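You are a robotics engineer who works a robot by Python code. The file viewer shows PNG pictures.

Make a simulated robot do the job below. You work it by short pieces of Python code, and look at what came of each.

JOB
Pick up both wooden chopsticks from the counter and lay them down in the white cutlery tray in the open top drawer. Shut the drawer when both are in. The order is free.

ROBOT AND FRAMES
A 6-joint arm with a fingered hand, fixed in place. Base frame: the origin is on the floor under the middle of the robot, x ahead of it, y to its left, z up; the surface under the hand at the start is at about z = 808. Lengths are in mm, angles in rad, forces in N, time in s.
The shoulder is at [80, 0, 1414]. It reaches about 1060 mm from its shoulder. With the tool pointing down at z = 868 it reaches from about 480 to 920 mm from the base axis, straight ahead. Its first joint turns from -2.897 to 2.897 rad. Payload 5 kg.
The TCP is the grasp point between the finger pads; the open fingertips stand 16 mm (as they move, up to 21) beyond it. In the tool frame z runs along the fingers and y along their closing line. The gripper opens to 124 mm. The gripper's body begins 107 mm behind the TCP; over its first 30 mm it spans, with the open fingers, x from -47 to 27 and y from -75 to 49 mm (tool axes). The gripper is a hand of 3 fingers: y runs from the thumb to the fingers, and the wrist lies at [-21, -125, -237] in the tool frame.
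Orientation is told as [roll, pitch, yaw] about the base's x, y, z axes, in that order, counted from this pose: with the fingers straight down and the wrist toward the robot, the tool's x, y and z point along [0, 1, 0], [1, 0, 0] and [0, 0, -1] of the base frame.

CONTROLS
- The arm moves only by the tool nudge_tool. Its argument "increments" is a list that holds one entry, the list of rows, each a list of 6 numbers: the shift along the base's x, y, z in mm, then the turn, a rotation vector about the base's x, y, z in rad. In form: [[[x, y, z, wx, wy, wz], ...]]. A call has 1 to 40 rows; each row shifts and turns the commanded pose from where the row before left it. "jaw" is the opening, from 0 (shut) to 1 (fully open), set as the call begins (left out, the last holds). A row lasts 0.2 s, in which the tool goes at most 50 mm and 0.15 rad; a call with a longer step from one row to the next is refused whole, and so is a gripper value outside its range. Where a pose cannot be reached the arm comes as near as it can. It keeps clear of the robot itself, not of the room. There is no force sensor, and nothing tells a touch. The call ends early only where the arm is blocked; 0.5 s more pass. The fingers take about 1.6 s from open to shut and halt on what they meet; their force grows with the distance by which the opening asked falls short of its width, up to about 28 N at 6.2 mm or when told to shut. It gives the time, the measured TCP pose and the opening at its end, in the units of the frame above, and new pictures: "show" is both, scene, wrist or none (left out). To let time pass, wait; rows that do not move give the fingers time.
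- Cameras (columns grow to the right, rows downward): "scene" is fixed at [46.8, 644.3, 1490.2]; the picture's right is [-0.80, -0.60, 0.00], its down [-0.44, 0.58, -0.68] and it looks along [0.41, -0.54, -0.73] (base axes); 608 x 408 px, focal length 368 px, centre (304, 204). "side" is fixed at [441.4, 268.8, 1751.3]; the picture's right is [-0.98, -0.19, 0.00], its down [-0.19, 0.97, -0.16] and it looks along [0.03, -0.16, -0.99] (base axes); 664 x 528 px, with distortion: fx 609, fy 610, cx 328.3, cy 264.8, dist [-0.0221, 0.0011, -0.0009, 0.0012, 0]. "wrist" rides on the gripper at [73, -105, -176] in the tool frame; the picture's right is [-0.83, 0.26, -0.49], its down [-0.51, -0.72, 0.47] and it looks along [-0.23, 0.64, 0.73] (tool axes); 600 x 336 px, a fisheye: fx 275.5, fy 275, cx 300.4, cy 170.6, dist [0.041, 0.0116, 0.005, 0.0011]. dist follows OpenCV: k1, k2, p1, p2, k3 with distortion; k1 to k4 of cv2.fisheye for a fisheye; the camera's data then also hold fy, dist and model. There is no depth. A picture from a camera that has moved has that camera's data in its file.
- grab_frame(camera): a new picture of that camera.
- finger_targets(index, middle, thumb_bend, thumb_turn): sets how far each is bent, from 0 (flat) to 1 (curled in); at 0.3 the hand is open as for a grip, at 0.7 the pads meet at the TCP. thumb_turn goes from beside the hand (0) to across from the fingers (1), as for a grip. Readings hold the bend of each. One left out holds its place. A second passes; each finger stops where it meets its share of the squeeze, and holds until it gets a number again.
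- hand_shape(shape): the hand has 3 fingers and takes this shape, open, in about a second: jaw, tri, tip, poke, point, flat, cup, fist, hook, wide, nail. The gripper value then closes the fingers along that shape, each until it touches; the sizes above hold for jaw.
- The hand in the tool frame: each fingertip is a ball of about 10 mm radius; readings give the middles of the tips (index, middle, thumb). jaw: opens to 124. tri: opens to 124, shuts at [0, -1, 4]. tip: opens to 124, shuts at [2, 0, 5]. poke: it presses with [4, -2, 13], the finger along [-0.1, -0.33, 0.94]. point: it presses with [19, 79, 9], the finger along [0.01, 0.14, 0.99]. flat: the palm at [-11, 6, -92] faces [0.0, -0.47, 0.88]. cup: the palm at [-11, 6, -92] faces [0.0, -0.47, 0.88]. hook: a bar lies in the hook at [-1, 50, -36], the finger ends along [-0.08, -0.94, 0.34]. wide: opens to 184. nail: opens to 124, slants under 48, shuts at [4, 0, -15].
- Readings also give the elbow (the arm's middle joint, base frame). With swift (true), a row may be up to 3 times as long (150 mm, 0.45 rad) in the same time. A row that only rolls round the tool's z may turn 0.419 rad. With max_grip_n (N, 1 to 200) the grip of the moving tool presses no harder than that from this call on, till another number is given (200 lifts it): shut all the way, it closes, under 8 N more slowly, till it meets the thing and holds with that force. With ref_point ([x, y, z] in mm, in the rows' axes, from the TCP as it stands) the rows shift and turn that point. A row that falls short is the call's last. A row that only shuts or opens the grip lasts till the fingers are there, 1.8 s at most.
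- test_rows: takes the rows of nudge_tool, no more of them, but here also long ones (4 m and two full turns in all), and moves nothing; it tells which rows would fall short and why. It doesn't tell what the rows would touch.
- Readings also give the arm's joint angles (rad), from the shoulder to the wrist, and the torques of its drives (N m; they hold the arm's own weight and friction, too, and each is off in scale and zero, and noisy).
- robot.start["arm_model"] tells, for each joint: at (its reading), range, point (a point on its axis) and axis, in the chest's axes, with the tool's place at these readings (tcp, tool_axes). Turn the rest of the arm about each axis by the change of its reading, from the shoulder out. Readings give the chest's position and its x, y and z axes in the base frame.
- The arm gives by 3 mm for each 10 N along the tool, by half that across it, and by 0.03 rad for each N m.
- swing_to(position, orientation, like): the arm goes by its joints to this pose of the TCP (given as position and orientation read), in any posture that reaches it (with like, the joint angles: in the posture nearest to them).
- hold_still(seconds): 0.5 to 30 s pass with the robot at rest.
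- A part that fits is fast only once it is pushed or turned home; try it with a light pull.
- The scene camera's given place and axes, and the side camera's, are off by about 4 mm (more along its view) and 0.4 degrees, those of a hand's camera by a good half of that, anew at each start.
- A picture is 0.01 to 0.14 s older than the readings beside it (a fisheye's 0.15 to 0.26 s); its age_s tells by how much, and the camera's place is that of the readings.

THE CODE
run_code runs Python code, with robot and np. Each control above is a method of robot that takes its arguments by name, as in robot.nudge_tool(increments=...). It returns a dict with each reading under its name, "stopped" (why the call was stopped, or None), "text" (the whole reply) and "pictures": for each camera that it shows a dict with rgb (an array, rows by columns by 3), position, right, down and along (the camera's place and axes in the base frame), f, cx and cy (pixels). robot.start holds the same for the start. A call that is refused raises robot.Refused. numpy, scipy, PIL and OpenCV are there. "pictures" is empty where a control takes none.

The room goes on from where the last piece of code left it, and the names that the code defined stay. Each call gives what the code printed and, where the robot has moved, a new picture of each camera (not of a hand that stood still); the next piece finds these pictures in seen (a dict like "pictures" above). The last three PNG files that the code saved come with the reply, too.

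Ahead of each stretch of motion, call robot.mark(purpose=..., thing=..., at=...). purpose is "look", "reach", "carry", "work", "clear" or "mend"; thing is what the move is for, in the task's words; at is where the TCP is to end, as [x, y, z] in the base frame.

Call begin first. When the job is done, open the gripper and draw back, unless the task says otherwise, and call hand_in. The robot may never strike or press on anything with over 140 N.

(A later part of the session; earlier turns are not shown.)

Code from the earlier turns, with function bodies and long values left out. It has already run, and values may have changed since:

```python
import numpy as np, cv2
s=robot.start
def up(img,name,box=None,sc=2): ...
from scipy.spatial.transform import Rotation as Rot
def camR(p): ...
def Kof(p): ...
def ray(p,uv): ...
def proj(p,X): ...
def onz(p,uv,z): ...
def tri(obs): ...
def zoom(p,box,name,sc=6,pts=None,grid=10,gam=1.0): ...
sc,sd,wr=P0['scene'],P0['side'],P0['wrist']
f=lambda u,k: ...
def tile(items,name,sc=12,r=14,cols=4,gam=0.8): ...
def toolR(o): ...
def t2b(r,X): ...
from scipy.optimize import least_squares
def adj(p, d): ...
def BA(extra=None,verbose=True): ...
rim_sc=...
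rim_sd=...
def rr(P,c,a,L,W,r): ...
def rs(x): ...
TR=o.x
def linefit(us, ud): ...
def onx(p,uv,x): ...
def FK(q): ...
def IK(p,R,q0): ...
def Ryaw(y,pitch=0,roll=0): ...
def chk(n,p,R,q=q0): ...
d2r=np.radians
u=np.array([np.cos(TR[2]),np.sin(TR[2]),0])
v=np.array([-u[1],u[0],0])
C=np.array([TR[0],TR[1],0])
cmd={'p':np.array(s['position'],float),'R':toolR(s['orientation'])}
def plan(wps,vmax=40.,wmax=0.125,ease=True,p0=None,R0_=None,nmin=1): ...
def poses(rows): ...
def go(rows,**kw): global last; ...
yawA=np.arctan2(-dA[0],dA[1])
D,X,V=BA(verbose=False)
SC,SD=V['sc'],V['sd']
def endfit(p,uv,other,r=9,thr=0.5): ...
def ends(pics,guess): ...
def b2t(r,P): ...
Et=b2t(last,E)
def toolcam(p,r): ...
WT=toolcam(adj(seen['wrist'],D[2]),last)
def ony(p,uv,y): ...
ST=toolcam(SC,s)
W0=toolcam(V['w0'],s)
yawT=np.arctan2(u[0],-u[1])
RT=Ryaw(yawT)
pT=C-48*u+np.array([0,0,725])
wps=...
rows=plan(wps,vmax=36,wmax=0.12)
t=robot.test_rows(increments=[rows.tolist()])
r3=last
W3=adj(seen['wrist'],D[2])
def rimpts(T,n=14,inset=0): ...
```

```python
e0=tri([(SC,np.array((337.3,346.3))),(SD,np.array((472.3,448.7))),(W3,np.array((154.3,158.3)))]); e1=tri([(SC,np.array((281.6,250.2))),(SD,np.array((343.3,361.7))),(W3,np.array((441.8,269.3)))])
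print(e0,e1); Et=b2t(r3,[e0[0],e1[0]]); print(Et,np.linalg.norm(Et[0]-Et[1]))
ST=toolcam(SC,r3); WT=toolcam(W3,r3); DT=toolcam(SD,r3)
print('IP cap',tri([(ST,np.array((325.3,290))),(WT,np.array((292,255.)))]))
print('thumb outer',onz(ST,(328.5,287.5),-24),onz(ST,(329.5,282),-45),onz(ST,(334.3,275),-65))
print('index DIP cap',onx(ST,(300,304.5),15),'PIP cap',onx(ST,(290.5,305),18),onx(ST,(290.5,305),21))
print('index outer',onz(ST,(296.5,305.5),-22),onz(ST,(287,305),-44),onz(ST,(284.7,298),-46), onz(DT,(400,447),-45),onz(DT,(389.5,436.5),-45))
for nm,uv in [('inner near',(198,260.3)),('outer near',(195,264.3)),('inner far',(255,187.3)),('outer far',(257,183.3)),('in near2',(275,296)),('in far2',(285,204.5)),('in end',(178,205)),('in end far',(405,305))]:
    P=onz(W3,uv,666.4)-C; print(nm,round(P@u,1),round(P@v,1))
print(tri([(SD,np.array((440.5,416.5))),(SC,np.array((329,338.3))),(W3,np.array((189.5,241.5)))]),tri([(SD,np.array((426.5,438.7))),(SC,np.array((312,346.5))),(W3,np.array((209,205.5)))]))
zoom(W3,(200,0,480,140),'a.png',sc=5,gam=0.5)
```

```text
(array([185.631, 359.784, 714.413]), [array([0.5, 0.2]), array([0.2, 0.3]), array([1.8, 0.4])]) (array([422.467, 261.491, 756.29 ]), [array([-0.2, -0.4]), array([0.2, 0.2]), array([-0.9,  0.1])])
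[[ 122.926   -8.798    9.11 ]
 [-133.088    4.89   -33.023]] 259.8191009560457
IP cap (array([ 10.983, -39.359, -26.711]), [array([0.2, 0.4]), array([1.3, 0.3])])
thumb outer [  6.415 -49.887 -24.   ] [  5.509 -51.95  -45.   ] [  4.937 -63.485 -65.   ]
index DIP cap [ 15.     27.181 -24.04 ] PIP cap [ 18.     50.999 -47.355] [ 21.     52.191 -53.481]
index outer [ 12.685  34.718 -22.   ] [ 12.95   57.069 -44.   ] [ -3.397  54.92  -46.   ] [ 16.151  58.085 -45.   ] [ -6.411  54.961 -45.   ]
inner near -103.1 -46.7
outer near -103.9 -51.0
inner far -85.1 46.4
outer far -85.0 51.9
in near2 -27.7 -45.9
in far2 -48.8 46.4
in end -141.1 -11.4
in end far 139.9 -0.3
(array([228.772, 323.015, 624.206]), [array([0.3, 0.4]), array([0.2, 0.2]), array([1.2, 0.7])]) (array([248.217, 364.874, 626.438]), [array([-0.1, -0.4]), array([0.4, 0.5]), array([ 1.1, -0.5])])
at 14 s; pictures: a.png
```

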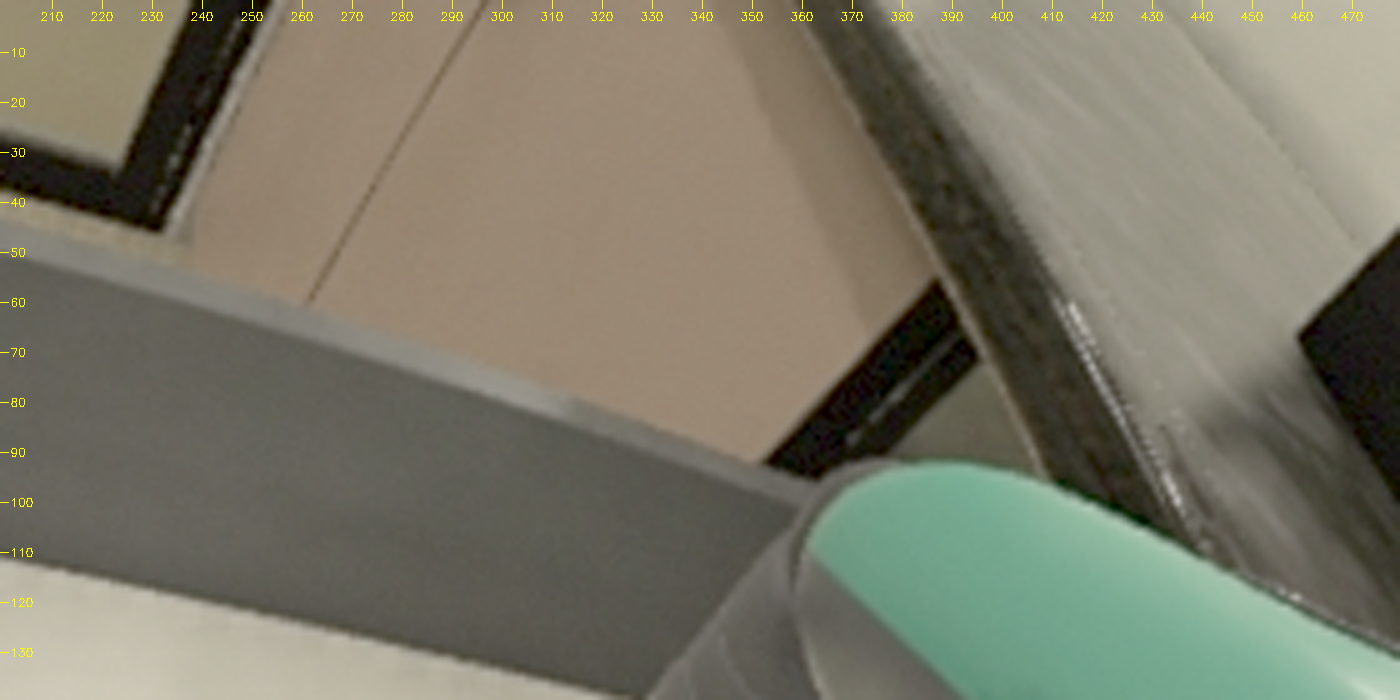

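```python
Z=np.array([0,0,1.])
def placepose(Et,voff=6.,zt=648.5,zend=631.,uend=-128.5,dyaw=0.):
    best=None
    for th in np.arange(-20,10,0.1):
        R=Rot.from_rotvec(v*d2r(th)).as_matrix()@Ryaw(yawT+dyaw)
        e=abs(zt+(R@Et[0])[2]-zend)
        if best is None or e<best[0]: best=(e,th,R)
    _,th,R=best
    p=C+u*(uend-(R@Et[0])@u)+v*voff+Z*zt
    return p,R,th
pF,RF,th=placepose(Et); print(pF,th)
def tr(P): P=np.array(P)-C; return np.round([P@u,P@v,P[2]],1)
Rm=Rot.from_rotvec(v*d2r(th/2)).as_matrix()@RT
rows=plan([(pF+Z*54-u*8,Rm),(pF+Z*28,RF),(pF,RF)],vmax=16,wmax=0.05)
for p,R in poses(rows):
    e=p+Et@R.T; print(tr(p),tr(e[0]),tr(e[1]))
r=go(rows)
W=adj(robot.grab_frame(camera='wrist')['pictures']['wrist'],D[2])
zoom(W,(130,110,480,336),'a.png',sc=4,gam=0.8,pts=proj(W,rimpts(TR)))
zoom(robot.grab_frame(camera='scene')['pictures']['scene'],(250,215,400,365),'b.png',sc=7,gam=0.8)
```

```text
[338.796 302.064 648.5  ] -3.899999999999771
[-44.1   0.8 723.8] [-167.    -8.   714.4] [ 88.9   5.7 757.1]
[-35.2   2.6 720.2] [-158.1   -6.2  710.1] [ 97.6   7.5 754.3]
[-23.7   4.8 712.9] [-146.4   -4.   701.4] [108.8   9.7 748.5]
[-14.5   6.  702.6] [-137.1   -2.8  689.3] [117.4  10.9 740.1]
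[ -8.9   6.1 689.9] [-131.1   -2.7  674. ] [122.2  11.  730.2]
[ -6.5   6.  676.3] [-128.5   -2.8  658.8] [124.1  10.9 718.3]
[ -6.5   6.  662.4] [-128.5   -2.8  644.9] [124.1  10.9 704.4]
[ -6.5   6.  652.7] [-128.5   -2.8  635.2] [124.1  10.9 694.7]
[ -6.5   6.  648.5] [-128.5   -2.8  631.1] [124.1  10.9 690.5]
clock: 15.6
position: [340.3, 299.6, 646.4]
orientation: [-0.069, 0.005, 1.126]
grip_width: 0.3
shape: nail
bend: [0.75, 1.0, 0.53, 1.0]
fingertips: [[5.6, 9.9, -14.5], [-13.5, -2.8, -69.0], [2.5, -11.6, -16.9]]
joint angles: [-0.726, -0.264, 0.0, 1.625, 0.267, -0.757, -0.56]
joint torques: [-0.21, 6.83, 0.39, 10.75, 0.77, 1.32, 0.06]
elbow: [25.4, -46.9, 1000.9]
joints allow a turn about the tool's z of: [2.967, -2.793]
chest position: [-0.4, 0.4, 1413.6]
chest axes: [[1.0, 0.0, 0.0], [0.0, 1.0, 0.0], [0.0, 0.0, 1.0]]
cmd [338.796 302.064 648.5  ] [-0.068  0.     1.123] stopped None
at 16 s; pictures: scene, wrist, side, a.png, b.png
```

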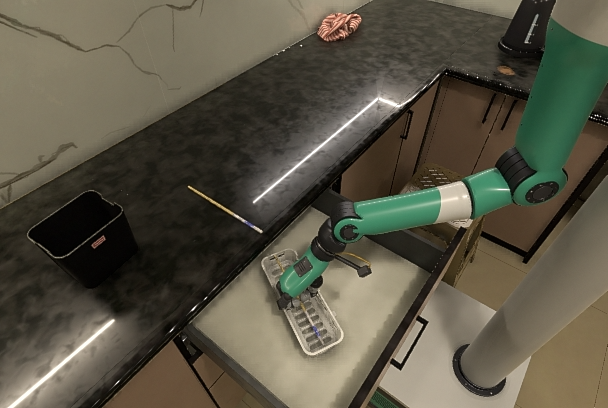

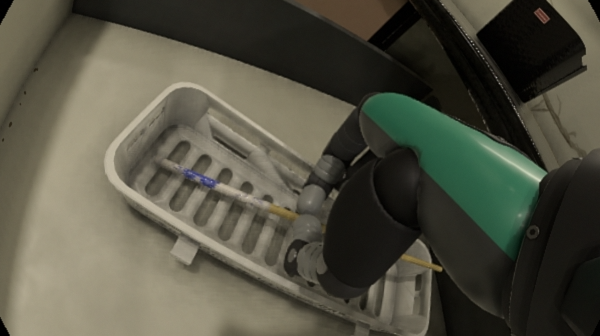

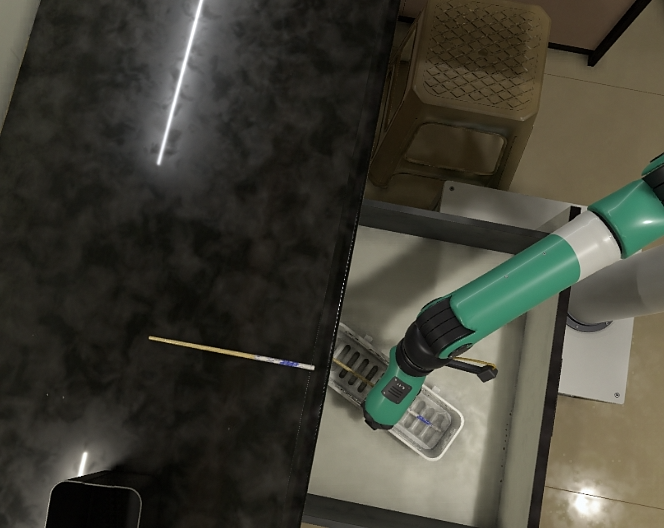

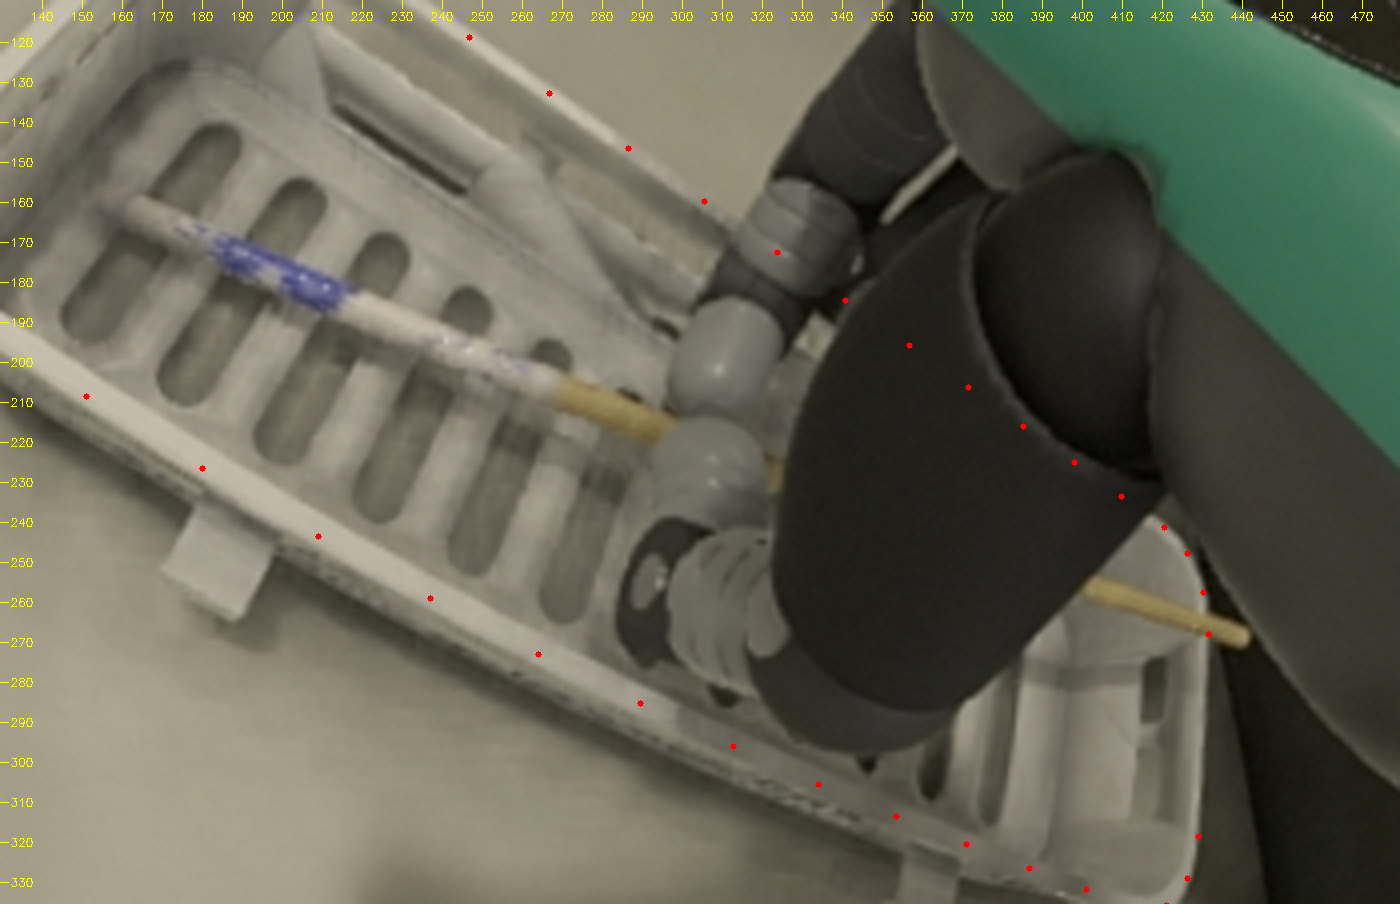

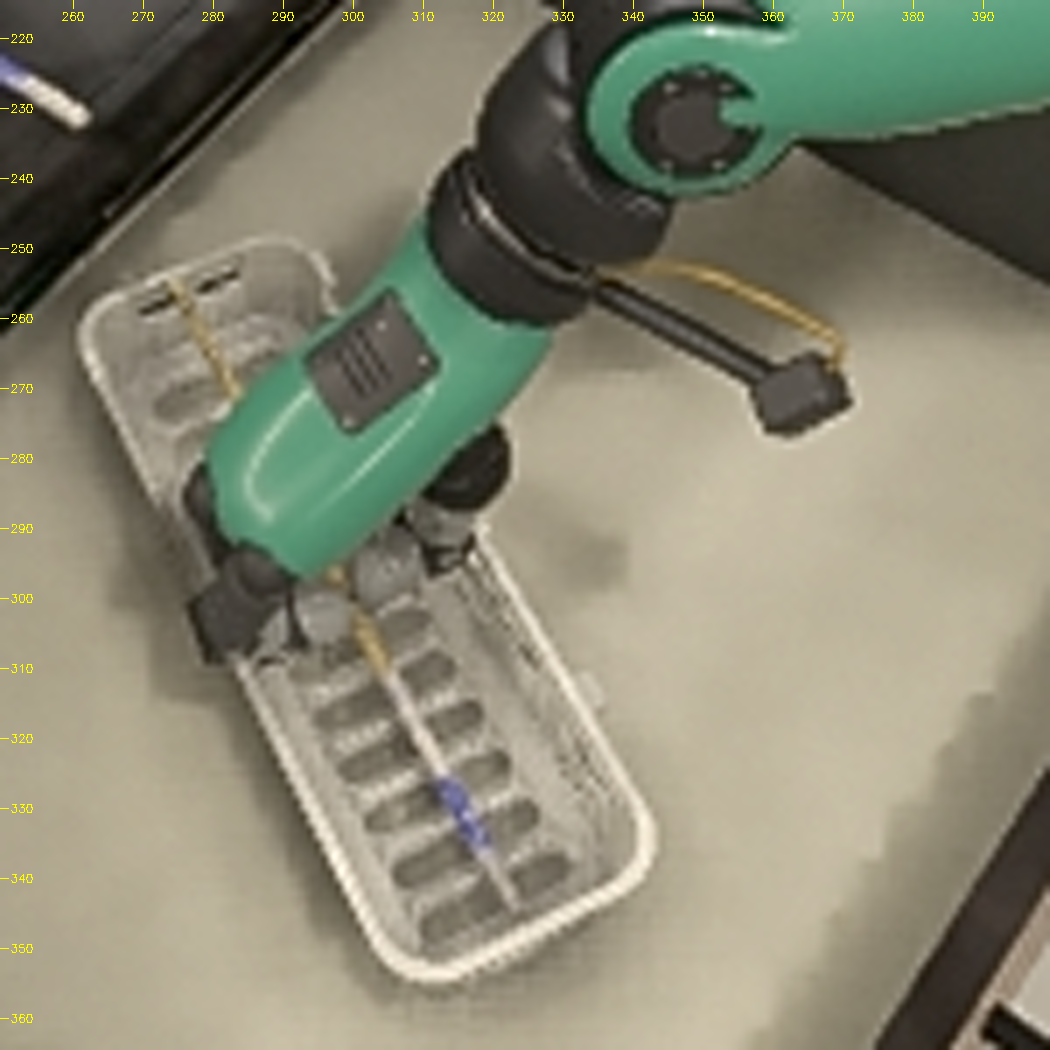

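```python
robot.mark(purpose='clear',thing='far wooden chopstick',at=[330.,305.,860.])
d=2*v-1.5*u
r=go([np.r_[d,0,0,0],np.zeros(6),np.zeros(6)],jaw=0.09)
W=adj(robot.grab_frame(camera='wrist')['pictures']['wrist'],D[2])
zoom(W,(130,110,480,336),'a.png',sc=4,gam=0.8,pts=proj(W,rimpts(TR)))
zoom(robot.grab_frame(camera='scene')['pictures']['scene'],(250,215,400,365),'b.png',sc=7,gam=0.8)
```

```text
clock: 16.7
position: [339.2, 303.6, 650.1]
orientation: [-0.069, 0.004, 1.125]
grip_width: 8.7
shape: nail
bend: [0.74, 1.0, 0.5, 1.0]
fingertips: [[6.4, 13.1, -16.0], [-13.5, -2.8, -69.0], [1.6, -14.1, -18.3]]
joint angles: [-0.733, -0.262, 0.0, 1.625, 0.264, -0.757, -0.553]
joint torques: [0.02, 5.12, 0.43, 10.07, 0.61, 0.82, 0.05]
elbow: [28.0, -47.7, 1003.6]
joints allow a turn about the tool's z of: [2.967, -2.793]
chest position: [-0.5, 0.3, 1413.6]
chest axes: [[1.0, 0.0, 0.0001], [0.0, 1.0, 0.0001], [-0.0001, -0.0001, 1.0]]
cmd [338.311 304.516 648.5  ] [-0.068  0.     1.123] stopped None
at 17 s; pictures: scene, wrist, side, a.png, b.png
```

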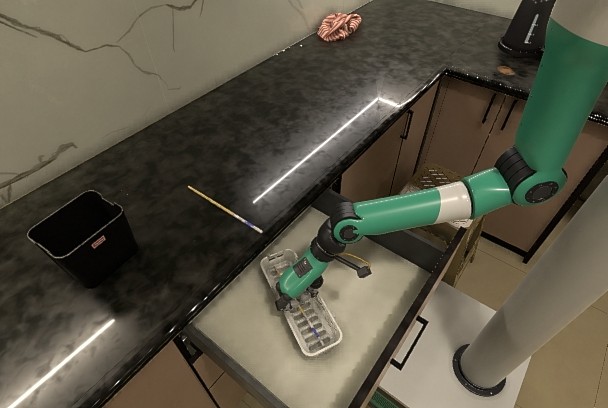

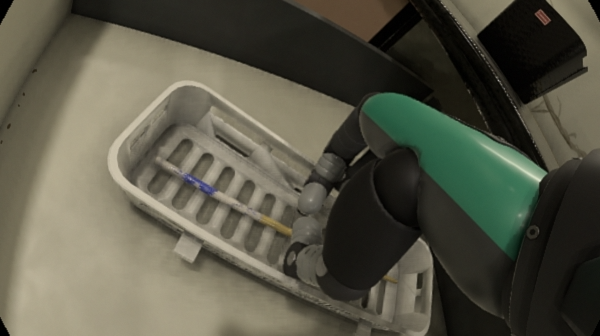

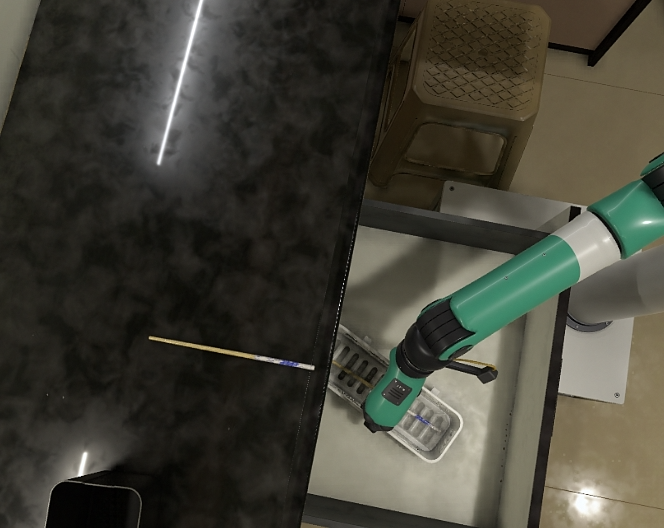

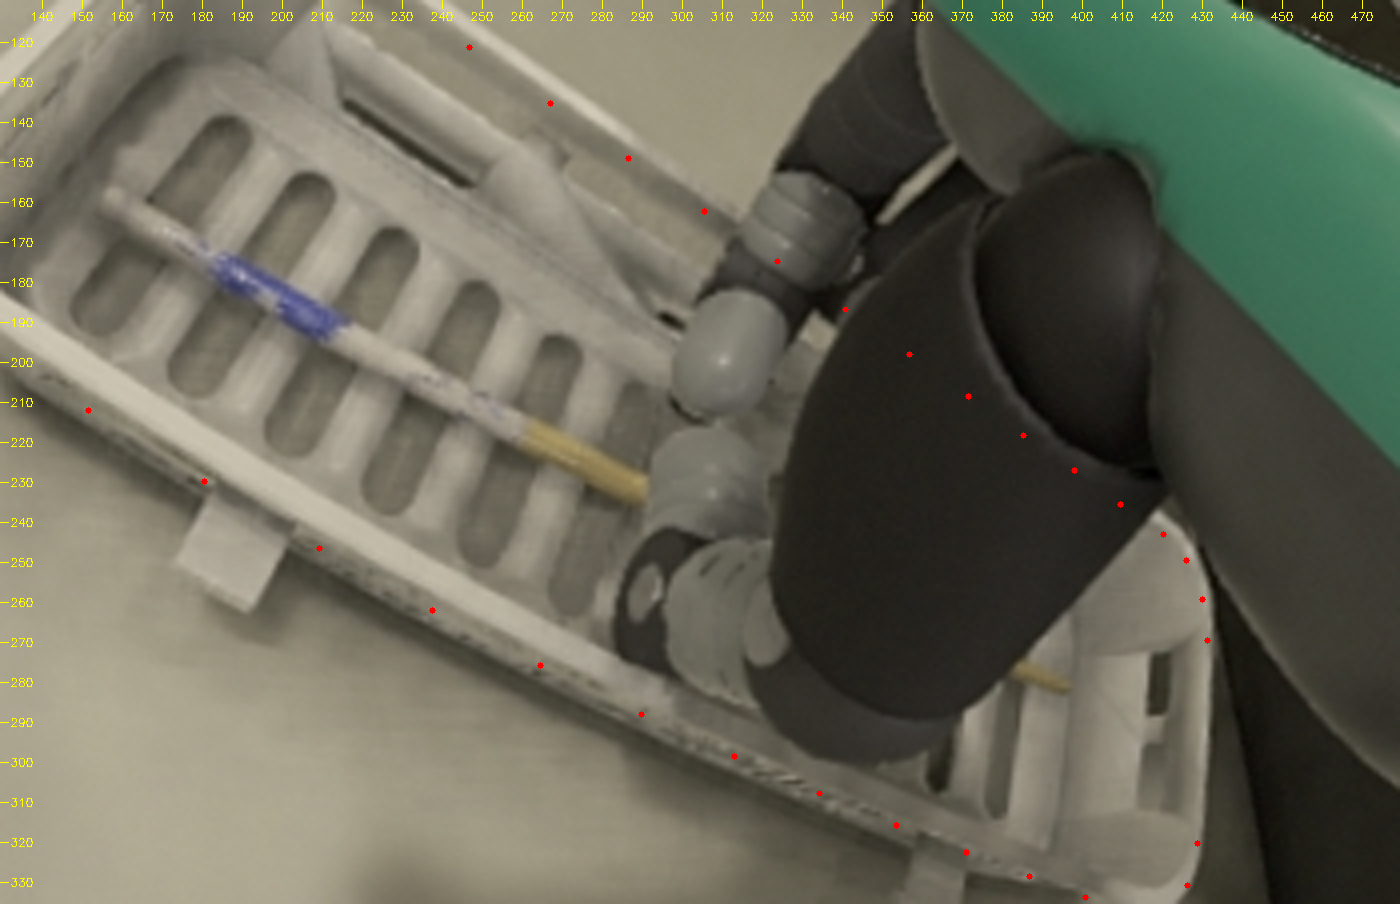

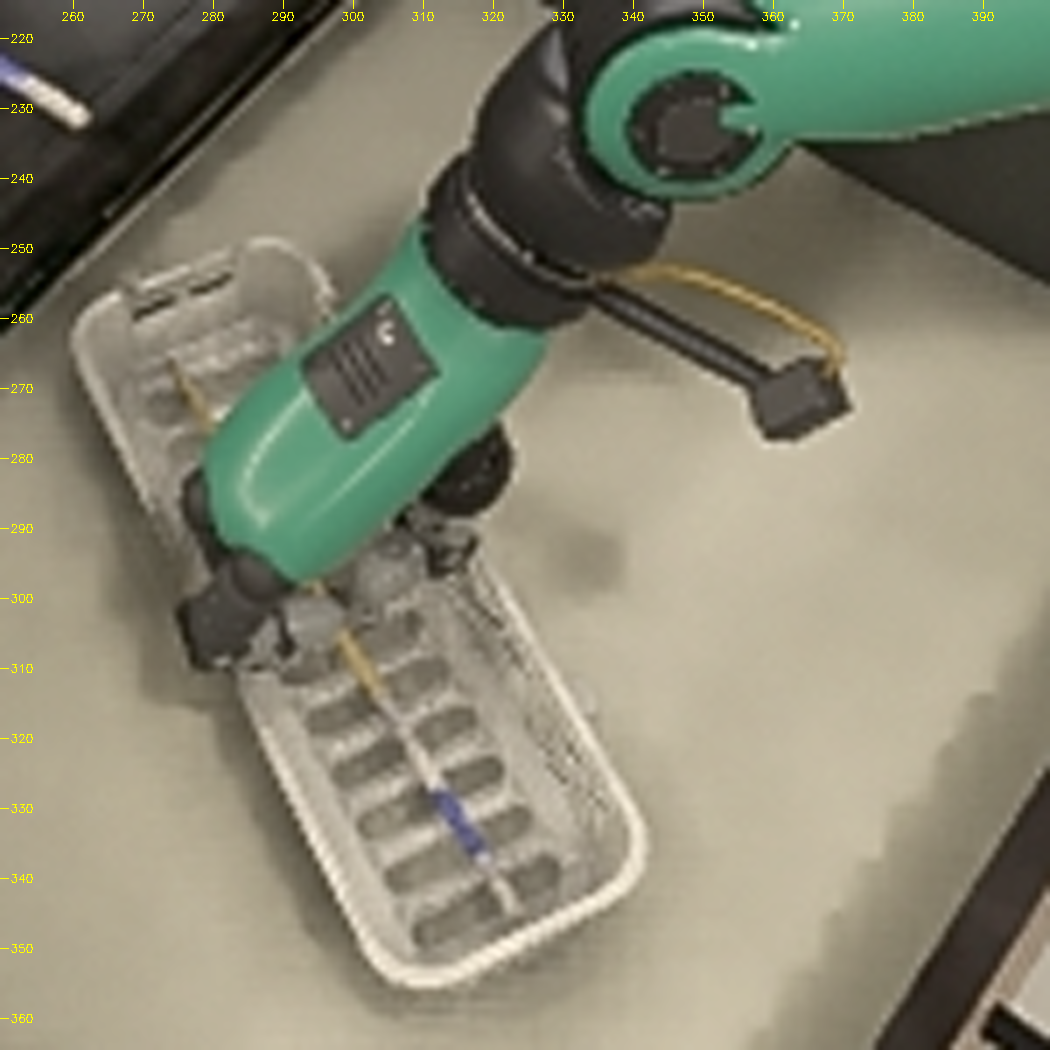

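```python
dB=X['B_thick']-X['B_thin']; dB/=np.linalg.norm(dB); gB=X['B_thick']-120*dB
yawB=np.arctan2(-dB[0],dB[1]); RB=Ryaw(yawB); print(gB,np.degrees(yawB))
preB=np.r_[(gB-4.2*RB[:,0]+0.5*RB[:,1])[:2],846]
p0=cmd['p'].copy()
rows=plan([(p0+Z*45,RF),([350,302,800],Ryaw(yawT+0.1)),([420,295,868],Ryaw(yawT+0.25)),([540,284,872],Ryaw(yawB-0.04)),(preB,RB)],vmax=38)
for p,R in poses(rows): print(np.round(p))
t=robot.test_rows(increments=[rows.tolist()]); print(len(rows),t['text'])
if 'every row is in reach' in t['text']:
    robot.mark(purpose='reach',thing='near wooden chopstick',at=[float(preB[0]),float(preB[1]),803.])
    r=go(rows)
    W4=adj(robot.grab_frame(camera='wrist')['pictures']['wrist'],D[2])
    pb=proj(W4,[X['B_thick'],X['B_thin'],gB]); print(pb)
    zoom(W4,(130,110,420,320),'a.png',sc=5,gam=0.6,pts=pb)
```

```text
[585.64  280.966 812.913] 90.99975964808785
[338. 305. 659.]
[338. 305. 685.]
[339. 304. 721.]
[342. 304. 756.]
[348. 302. 792.]
[362. 301. 825.]
[386. 298. 851.]
[418. 295. 868.]
[453. 292. 870.]
[489. 288. 871.]
[525. 285. 872.]
[560. 283. 866.]
[581. 282. 852.]
[590. 282. 846.]
14 every row is in reach
fingertips at the last pose, as now bent (base frame): [[584.0, 293.0, 861.0], [603.0, 278.0, 914.0], [589.0, 266.0, 863.0]]
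clock: 20.0
position: [591.2, 280.8, 845.1]
orientation: [-0.003, -0.003, 1.589]
grip_width: 9.6
shape: nail
bend: [0.73, 0.93, 0.5, 1.0]
fingertips: [[4.9, 15.9, -13.7], [-13.3, -4.9, -57.3], [2.2, -15.7, -16.2]]
joint angles: [-0.283, 0.375, 0.0, 1.412, 0.62, -1.587, -1.234]
joint torques: [-0.87, 21.49, 0.24, 10.95, 1.38, 0.43, 0.12]
elbow: [261.8, 49.1, 1042.3]
joints allow a turn about the tool's z of: [2.967, -1.92]
chest position: [-0.4, 0.4, 1413.6]
chest axes: [[1.0, 0.0, 0.0], [0.0, 1.0, 0.0], [0.0, 0.0, 1.0]]
cmd [589.831 281.54  846.   ] [0.    0.    1.588] stopped None
[[156.042 162.053]
 [391.027 288.89 ]
 [278.232 233.017]]
at 20 s; pictures: scene, wrist, side, a.png
```

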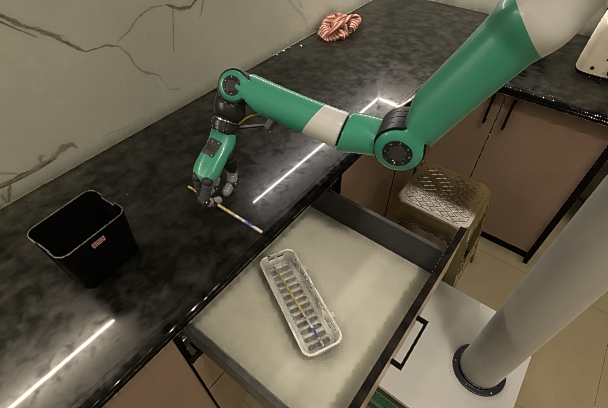

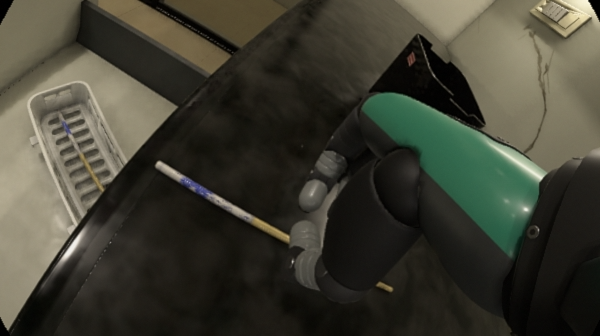

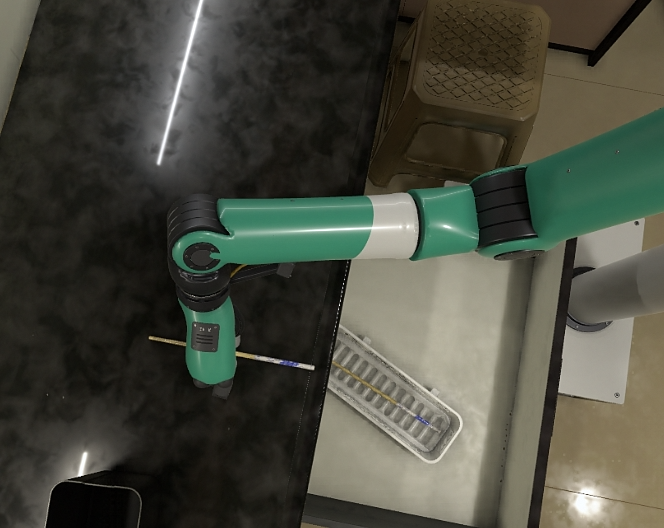

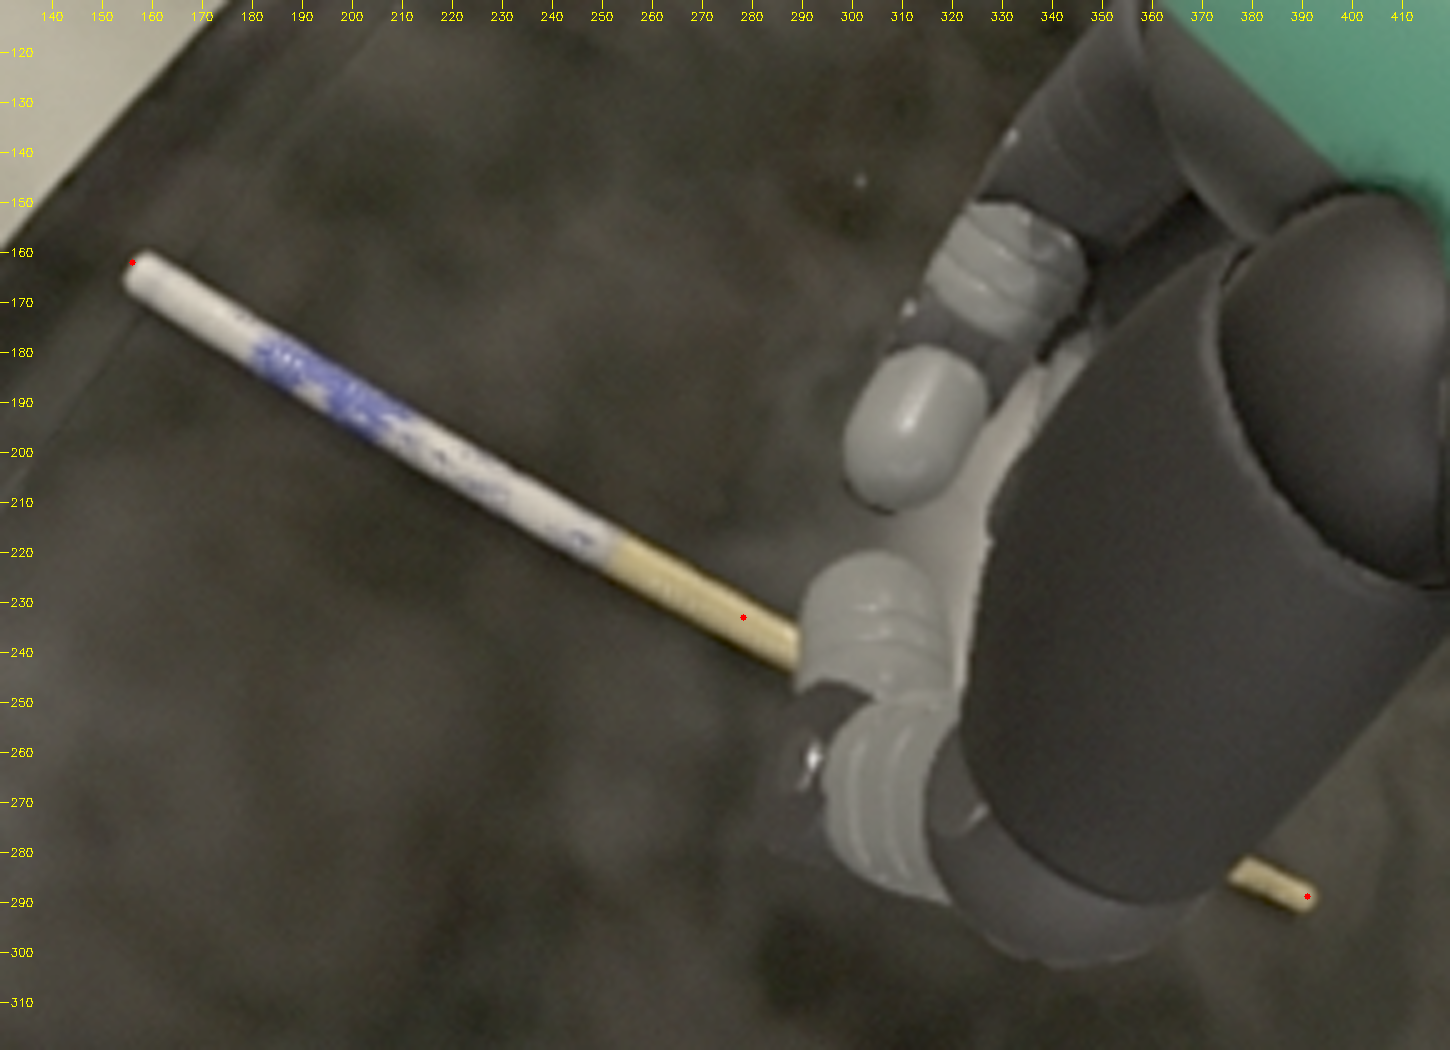

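```python
r=go([[0,0,-7,0,0,0],[0,0,-13,0,0,0],[0,0,-11,0,0,0],[0,0,-7,0,0,0],[0,0,-3.5,0,0,0],[0,0,-2,0,0,0]],jaw=0.145,show='wrist')
W=adj(r['pictures']['wrist'],D[2]); print(t2b(r,r['fingertips']),gB)
zoom(W,(140,115,440,320),'a.png',sc=4,gam=0.6,pts=proj(W,[X['B_thick'],X['B_thin'],gB]))
```

```text
clock: 21.6
position: [591.1, 281.5, 802.4]
orientation: [-0.001, -0.003, 1.589]
grip_width: 18.4
shape: nail
bend: [0.73, 0.93, 0.5, 1.0]
fingertips: [[5.3, 18.8, -15.2], [-13.3, -4.9, -57.3], [3.3, -20.4, -15.5]]
joint angles: [-0.286, 0.368, 0.0, 1.307, 0.621, -1.494, -1.295]
joint torques: [0.08, 20.8, 0.55, 9.56, 0.92, 0.67, -0.1]
elbow: [259.4, 52.0, 1041.1]
joints allow a turn about the tool's z of: [3.665, -1.222]
chest position: [-0.5, 0.4, 1413.6]
chest axes: [[1.0, 0.0, 0.0001], [0.0, 1.0, 0.0], [-0.0001, 0.0, 1.0]]
cmd [589.831 281.54  802.5  ] [0.    0.    1.588] stopped None
[[585.444 300.154 817.651]
 [604.433 276.67  859.698]
 [588.157 260.997 817.835]] [585.64  280.966 812.913]
at 22 s; pictures: scene, wrist, side, a.png
```

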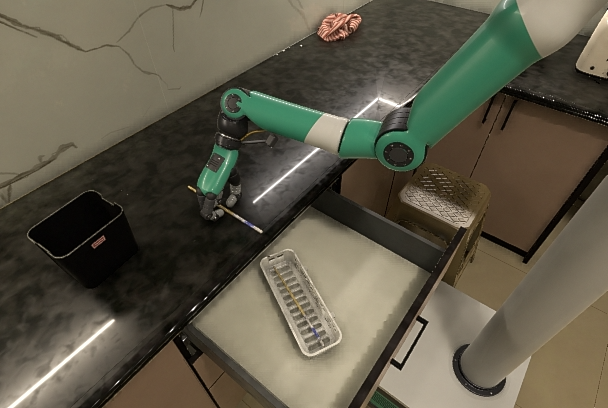

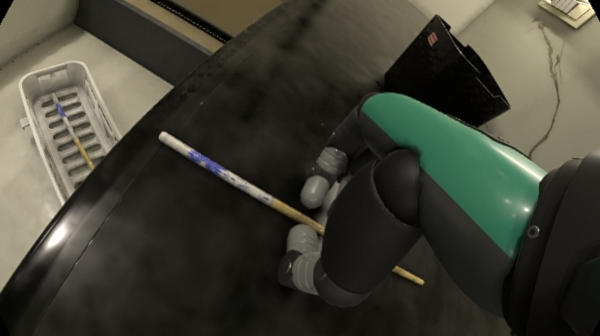

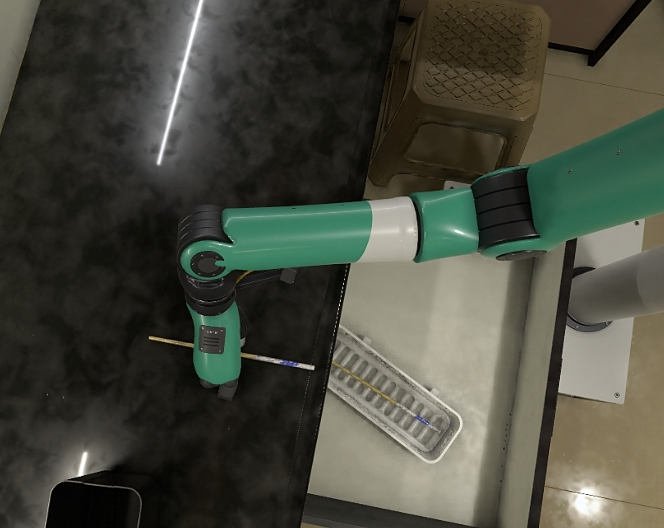

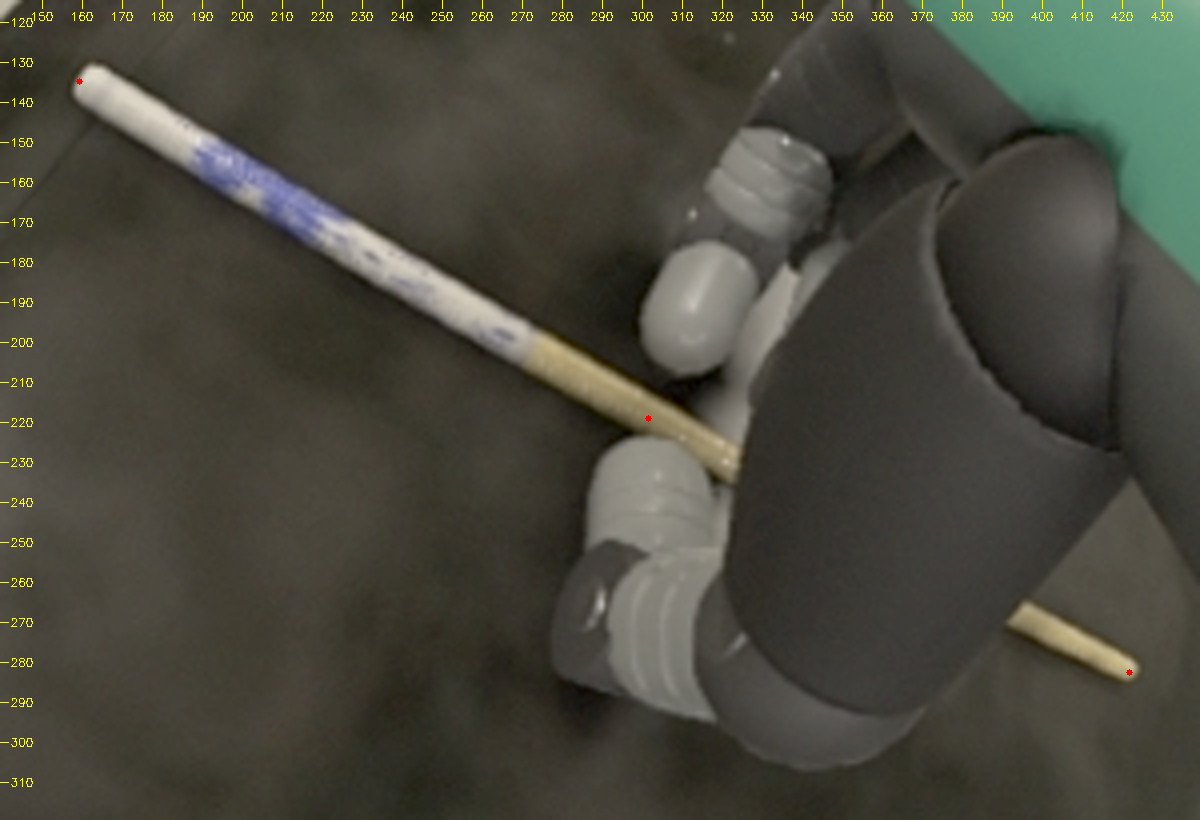

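```python
r=go([[0,0,0,0,0,0]],jaw=0.0,max_grip_n=5)
robot.mark(purpose='carry',thing='near wooden chopstick',at=[340.,300.,650.])
r=go([[0,0,8,0,0,0]]*4,show='both')
zoom(r['pictures']['wrist'],(140,115,450,320),'a.png',sc=4,gam=0.6)
```

```text
clock: 22.3
position: [591.3, 280.8, 802.3]
orientation: [-0.003, -0.004, 1.587]
grip_width: 6.8
shape: nail
bend: [0.74, 0.93, 0.52, 1.0]
fingertips: [[5.6, 13.2, -15.6], [-13.3, -4.9, -57.3], [2.8, -13.4, -15.9]]
joint angles: [-0.286, 0.37, 0.0, 1.307, 0.623, -1.494, -1.295]
joint torques: [0.49, 19.75, 0.23, 8.77, 0.36, -0.12, -0.04]
elbow: [258.4, 54.5, 1042.9]
joints allow a turn about the tool's z of: [3.665, -1.222]
chest position: [-0.5, 0.4, 1413.6]
chest axes: [[1.0, 0.0, 0.0001], [0.0, 1.0, 0.0], [-0.0001, 0.0, 1.0]]
cmd [589.831 281.54  802.5  ] [0.    0.    1.588] stopped None
clock: 23.6
position: [589.7, 280.8, 834.4]
orientation: [-0.001, -0.001, 1.587]
grip_width: 0.0
shape: nail
bend: [0.75, 0.99, 0.53, 1.0]
fingertips: [[7.2, 9.4, -13.6], [-12.1, -3.8, -67.3], [3.6, -12.0, -17.7]]
joint angles: [-0.286, 0.368, 0.0, 1.391, 0.62, -1.562, -1.246]
joint torques: [0.16, 22.82, 0.36, 10.51, 1.56, 0.31, 0.06]
elbow: [258.4, 54.5, 1042.9]
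joints allow a turn about the tool's z of: [3.142, -1.92]
chest position: [-0.4, 0.4, 1413.6]
chest axes: [[1.0, 0.0, 0.0], [0.0, 1.0, 0.0], [0.0, 0.0, 1.0]]
cmd [589.831 281.54  834.5  ] [0.    0.    1.588] stopped None
at 24 s; pictures: scene, wrist, side, a.png
```

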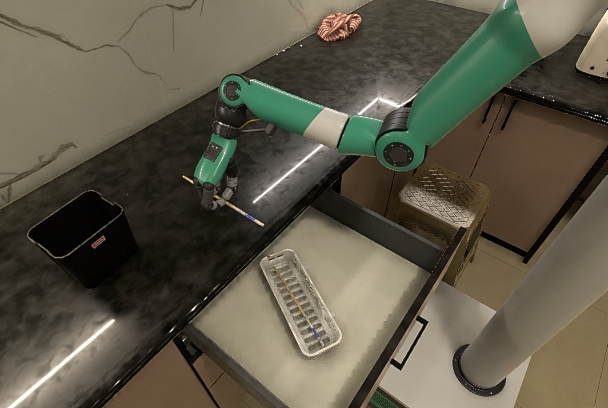

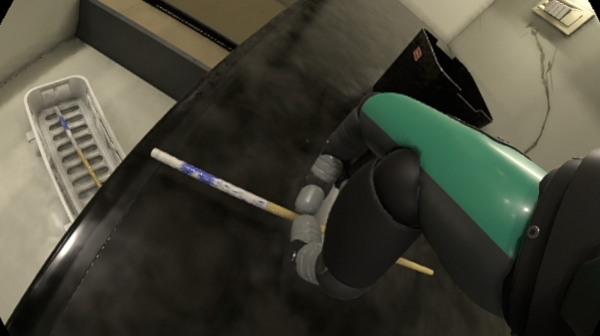

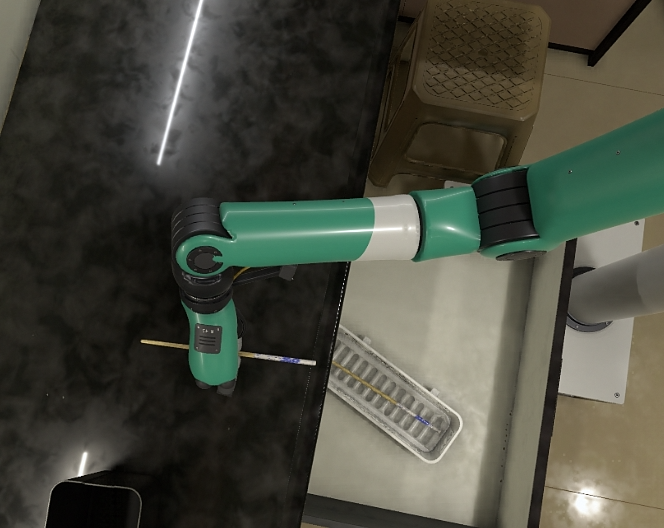

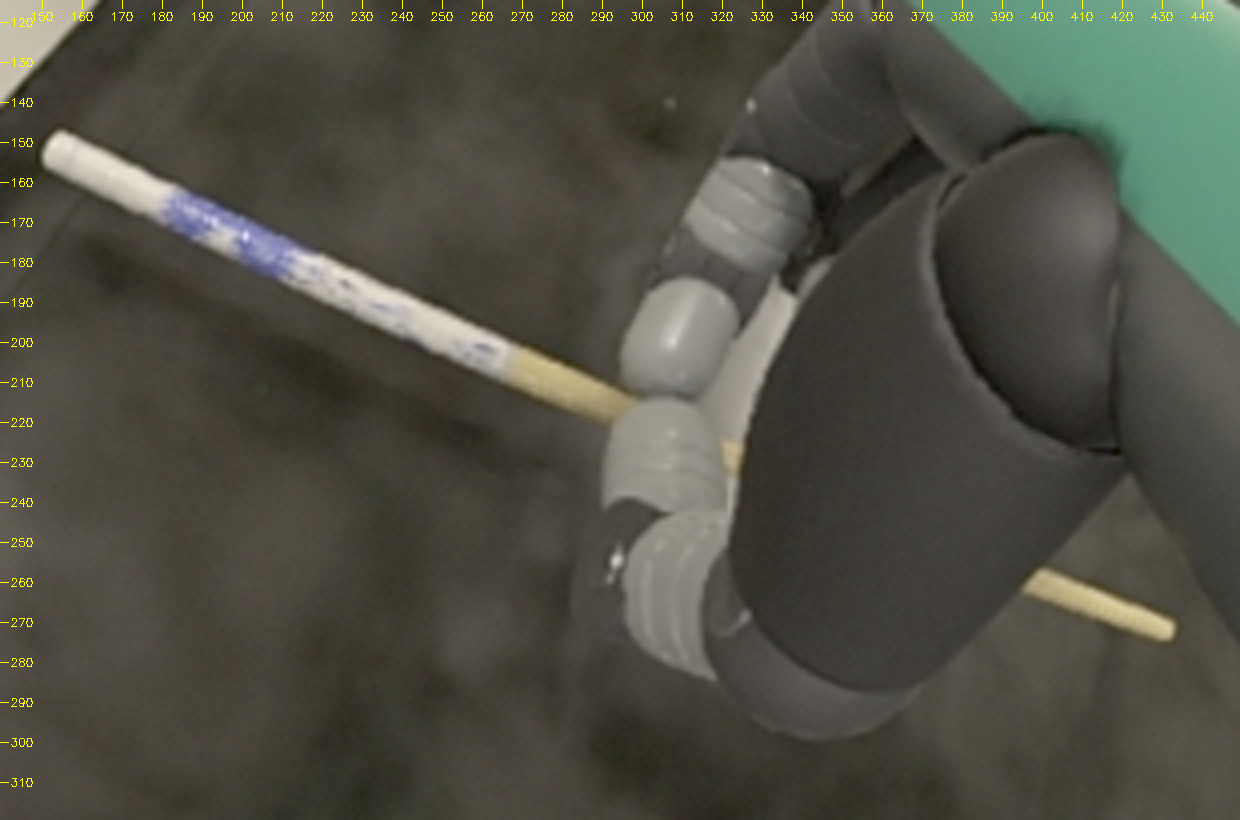

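```python
S5=dict(seen)
E=ends(seen,{'scene':[(264,226),(182.5,176.5)],'side':[(316,363),(140.5,341)],'wrist':[(151.5,150.5),(433,272)]})
Et=b2t(last,E); print(Et,np.linalg.norm(E[0]-E[1]))
# tray shift: align the picture patches
def shift(a,b,box):
    x0,y0,x1,y1=box; ga=cv2.cvtColor(a[y0:y1,x0:x1],cv2.COLOR_RGB2GRAY).astype(np.float32); gb=cv2.cvtColor(b[y0:y1,x0:x1],cv2.COLOR_RGB2GRAY).astype(np.float32)
    ga=ga-cv2.GaussianBlur(ga,(0,0),4); gb=gb-cv2.GaussianBlur(gb,(0,0),4)
    M=np.eye(2,3,dtype=np.float32); cc,M=cv2.findTransformECC(ga,gb,M,cv2.MOTION_EUCLIDEAN,(3,200,1e-6),None,3); return cc,(lambda uv: M@np.r_[np.array(uv)-[x0,y0],1]+[x0,y0])
cc,fs=shift(sd['rgb'],seen['side']['rgb'],(345,325,470,465)); cc2,fc=shift(sc['rgb'],seen['scene']['rgb'],(262,250,348,360)); print(cc,cc2)
rim_sd2=[fs(p) for p in rim_sd]; rim_sc2=[fc(p) for p in rim_sc]
def rs2(x):
    P=np.array([onz(SC,q,TR[6]) for q in rim_sc2]+[onz(SD,q,TR[6]) for q in rim_sd2]); return rr(P,x[:2],x[2],*TR[3:6])
o=least_squares(rs2,TR[:3]); TR2=np.r_[o.x,TR[3:]]; print(TR,TR2,tr([TR2[0],TR2[1],0]))
zoom(seen['side'],(320,310,480,475),'a.png',sc=6,gam=0.9,pts=proj(SD,rimpts(TR2)))
zoom(seen['scene'],(245,235,360,365),'b.png',sc=8,gam=0.9,pts=proj(SC,rimpts(TR2)))
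```

```text
[464.086 271.765 831.623] [array([ 0.5, -0.1]), array([0.5, 0.2]), array([2.3, 0.4])]
[723.478 289.932 856.395] [array([-0.1,  0.1]), array([ 0.1, -0.1]), array([ 0.3, -0. ])]
[[ 125.747   -7.001    2.644]
 [-133.93     6.985  -21.854]] 261.20458309720857
0.911204759234848 0.9110633520195408
[342.035 293.849  -0.448 289.904  97.583  21.894 666.42 ] [344.268 298.843  -0.451 289.904  97.583  21.894 666.42 ] [-0.2  5.5  0. ]
at 24 s; pictures: ends.png, a.png, b.png
```

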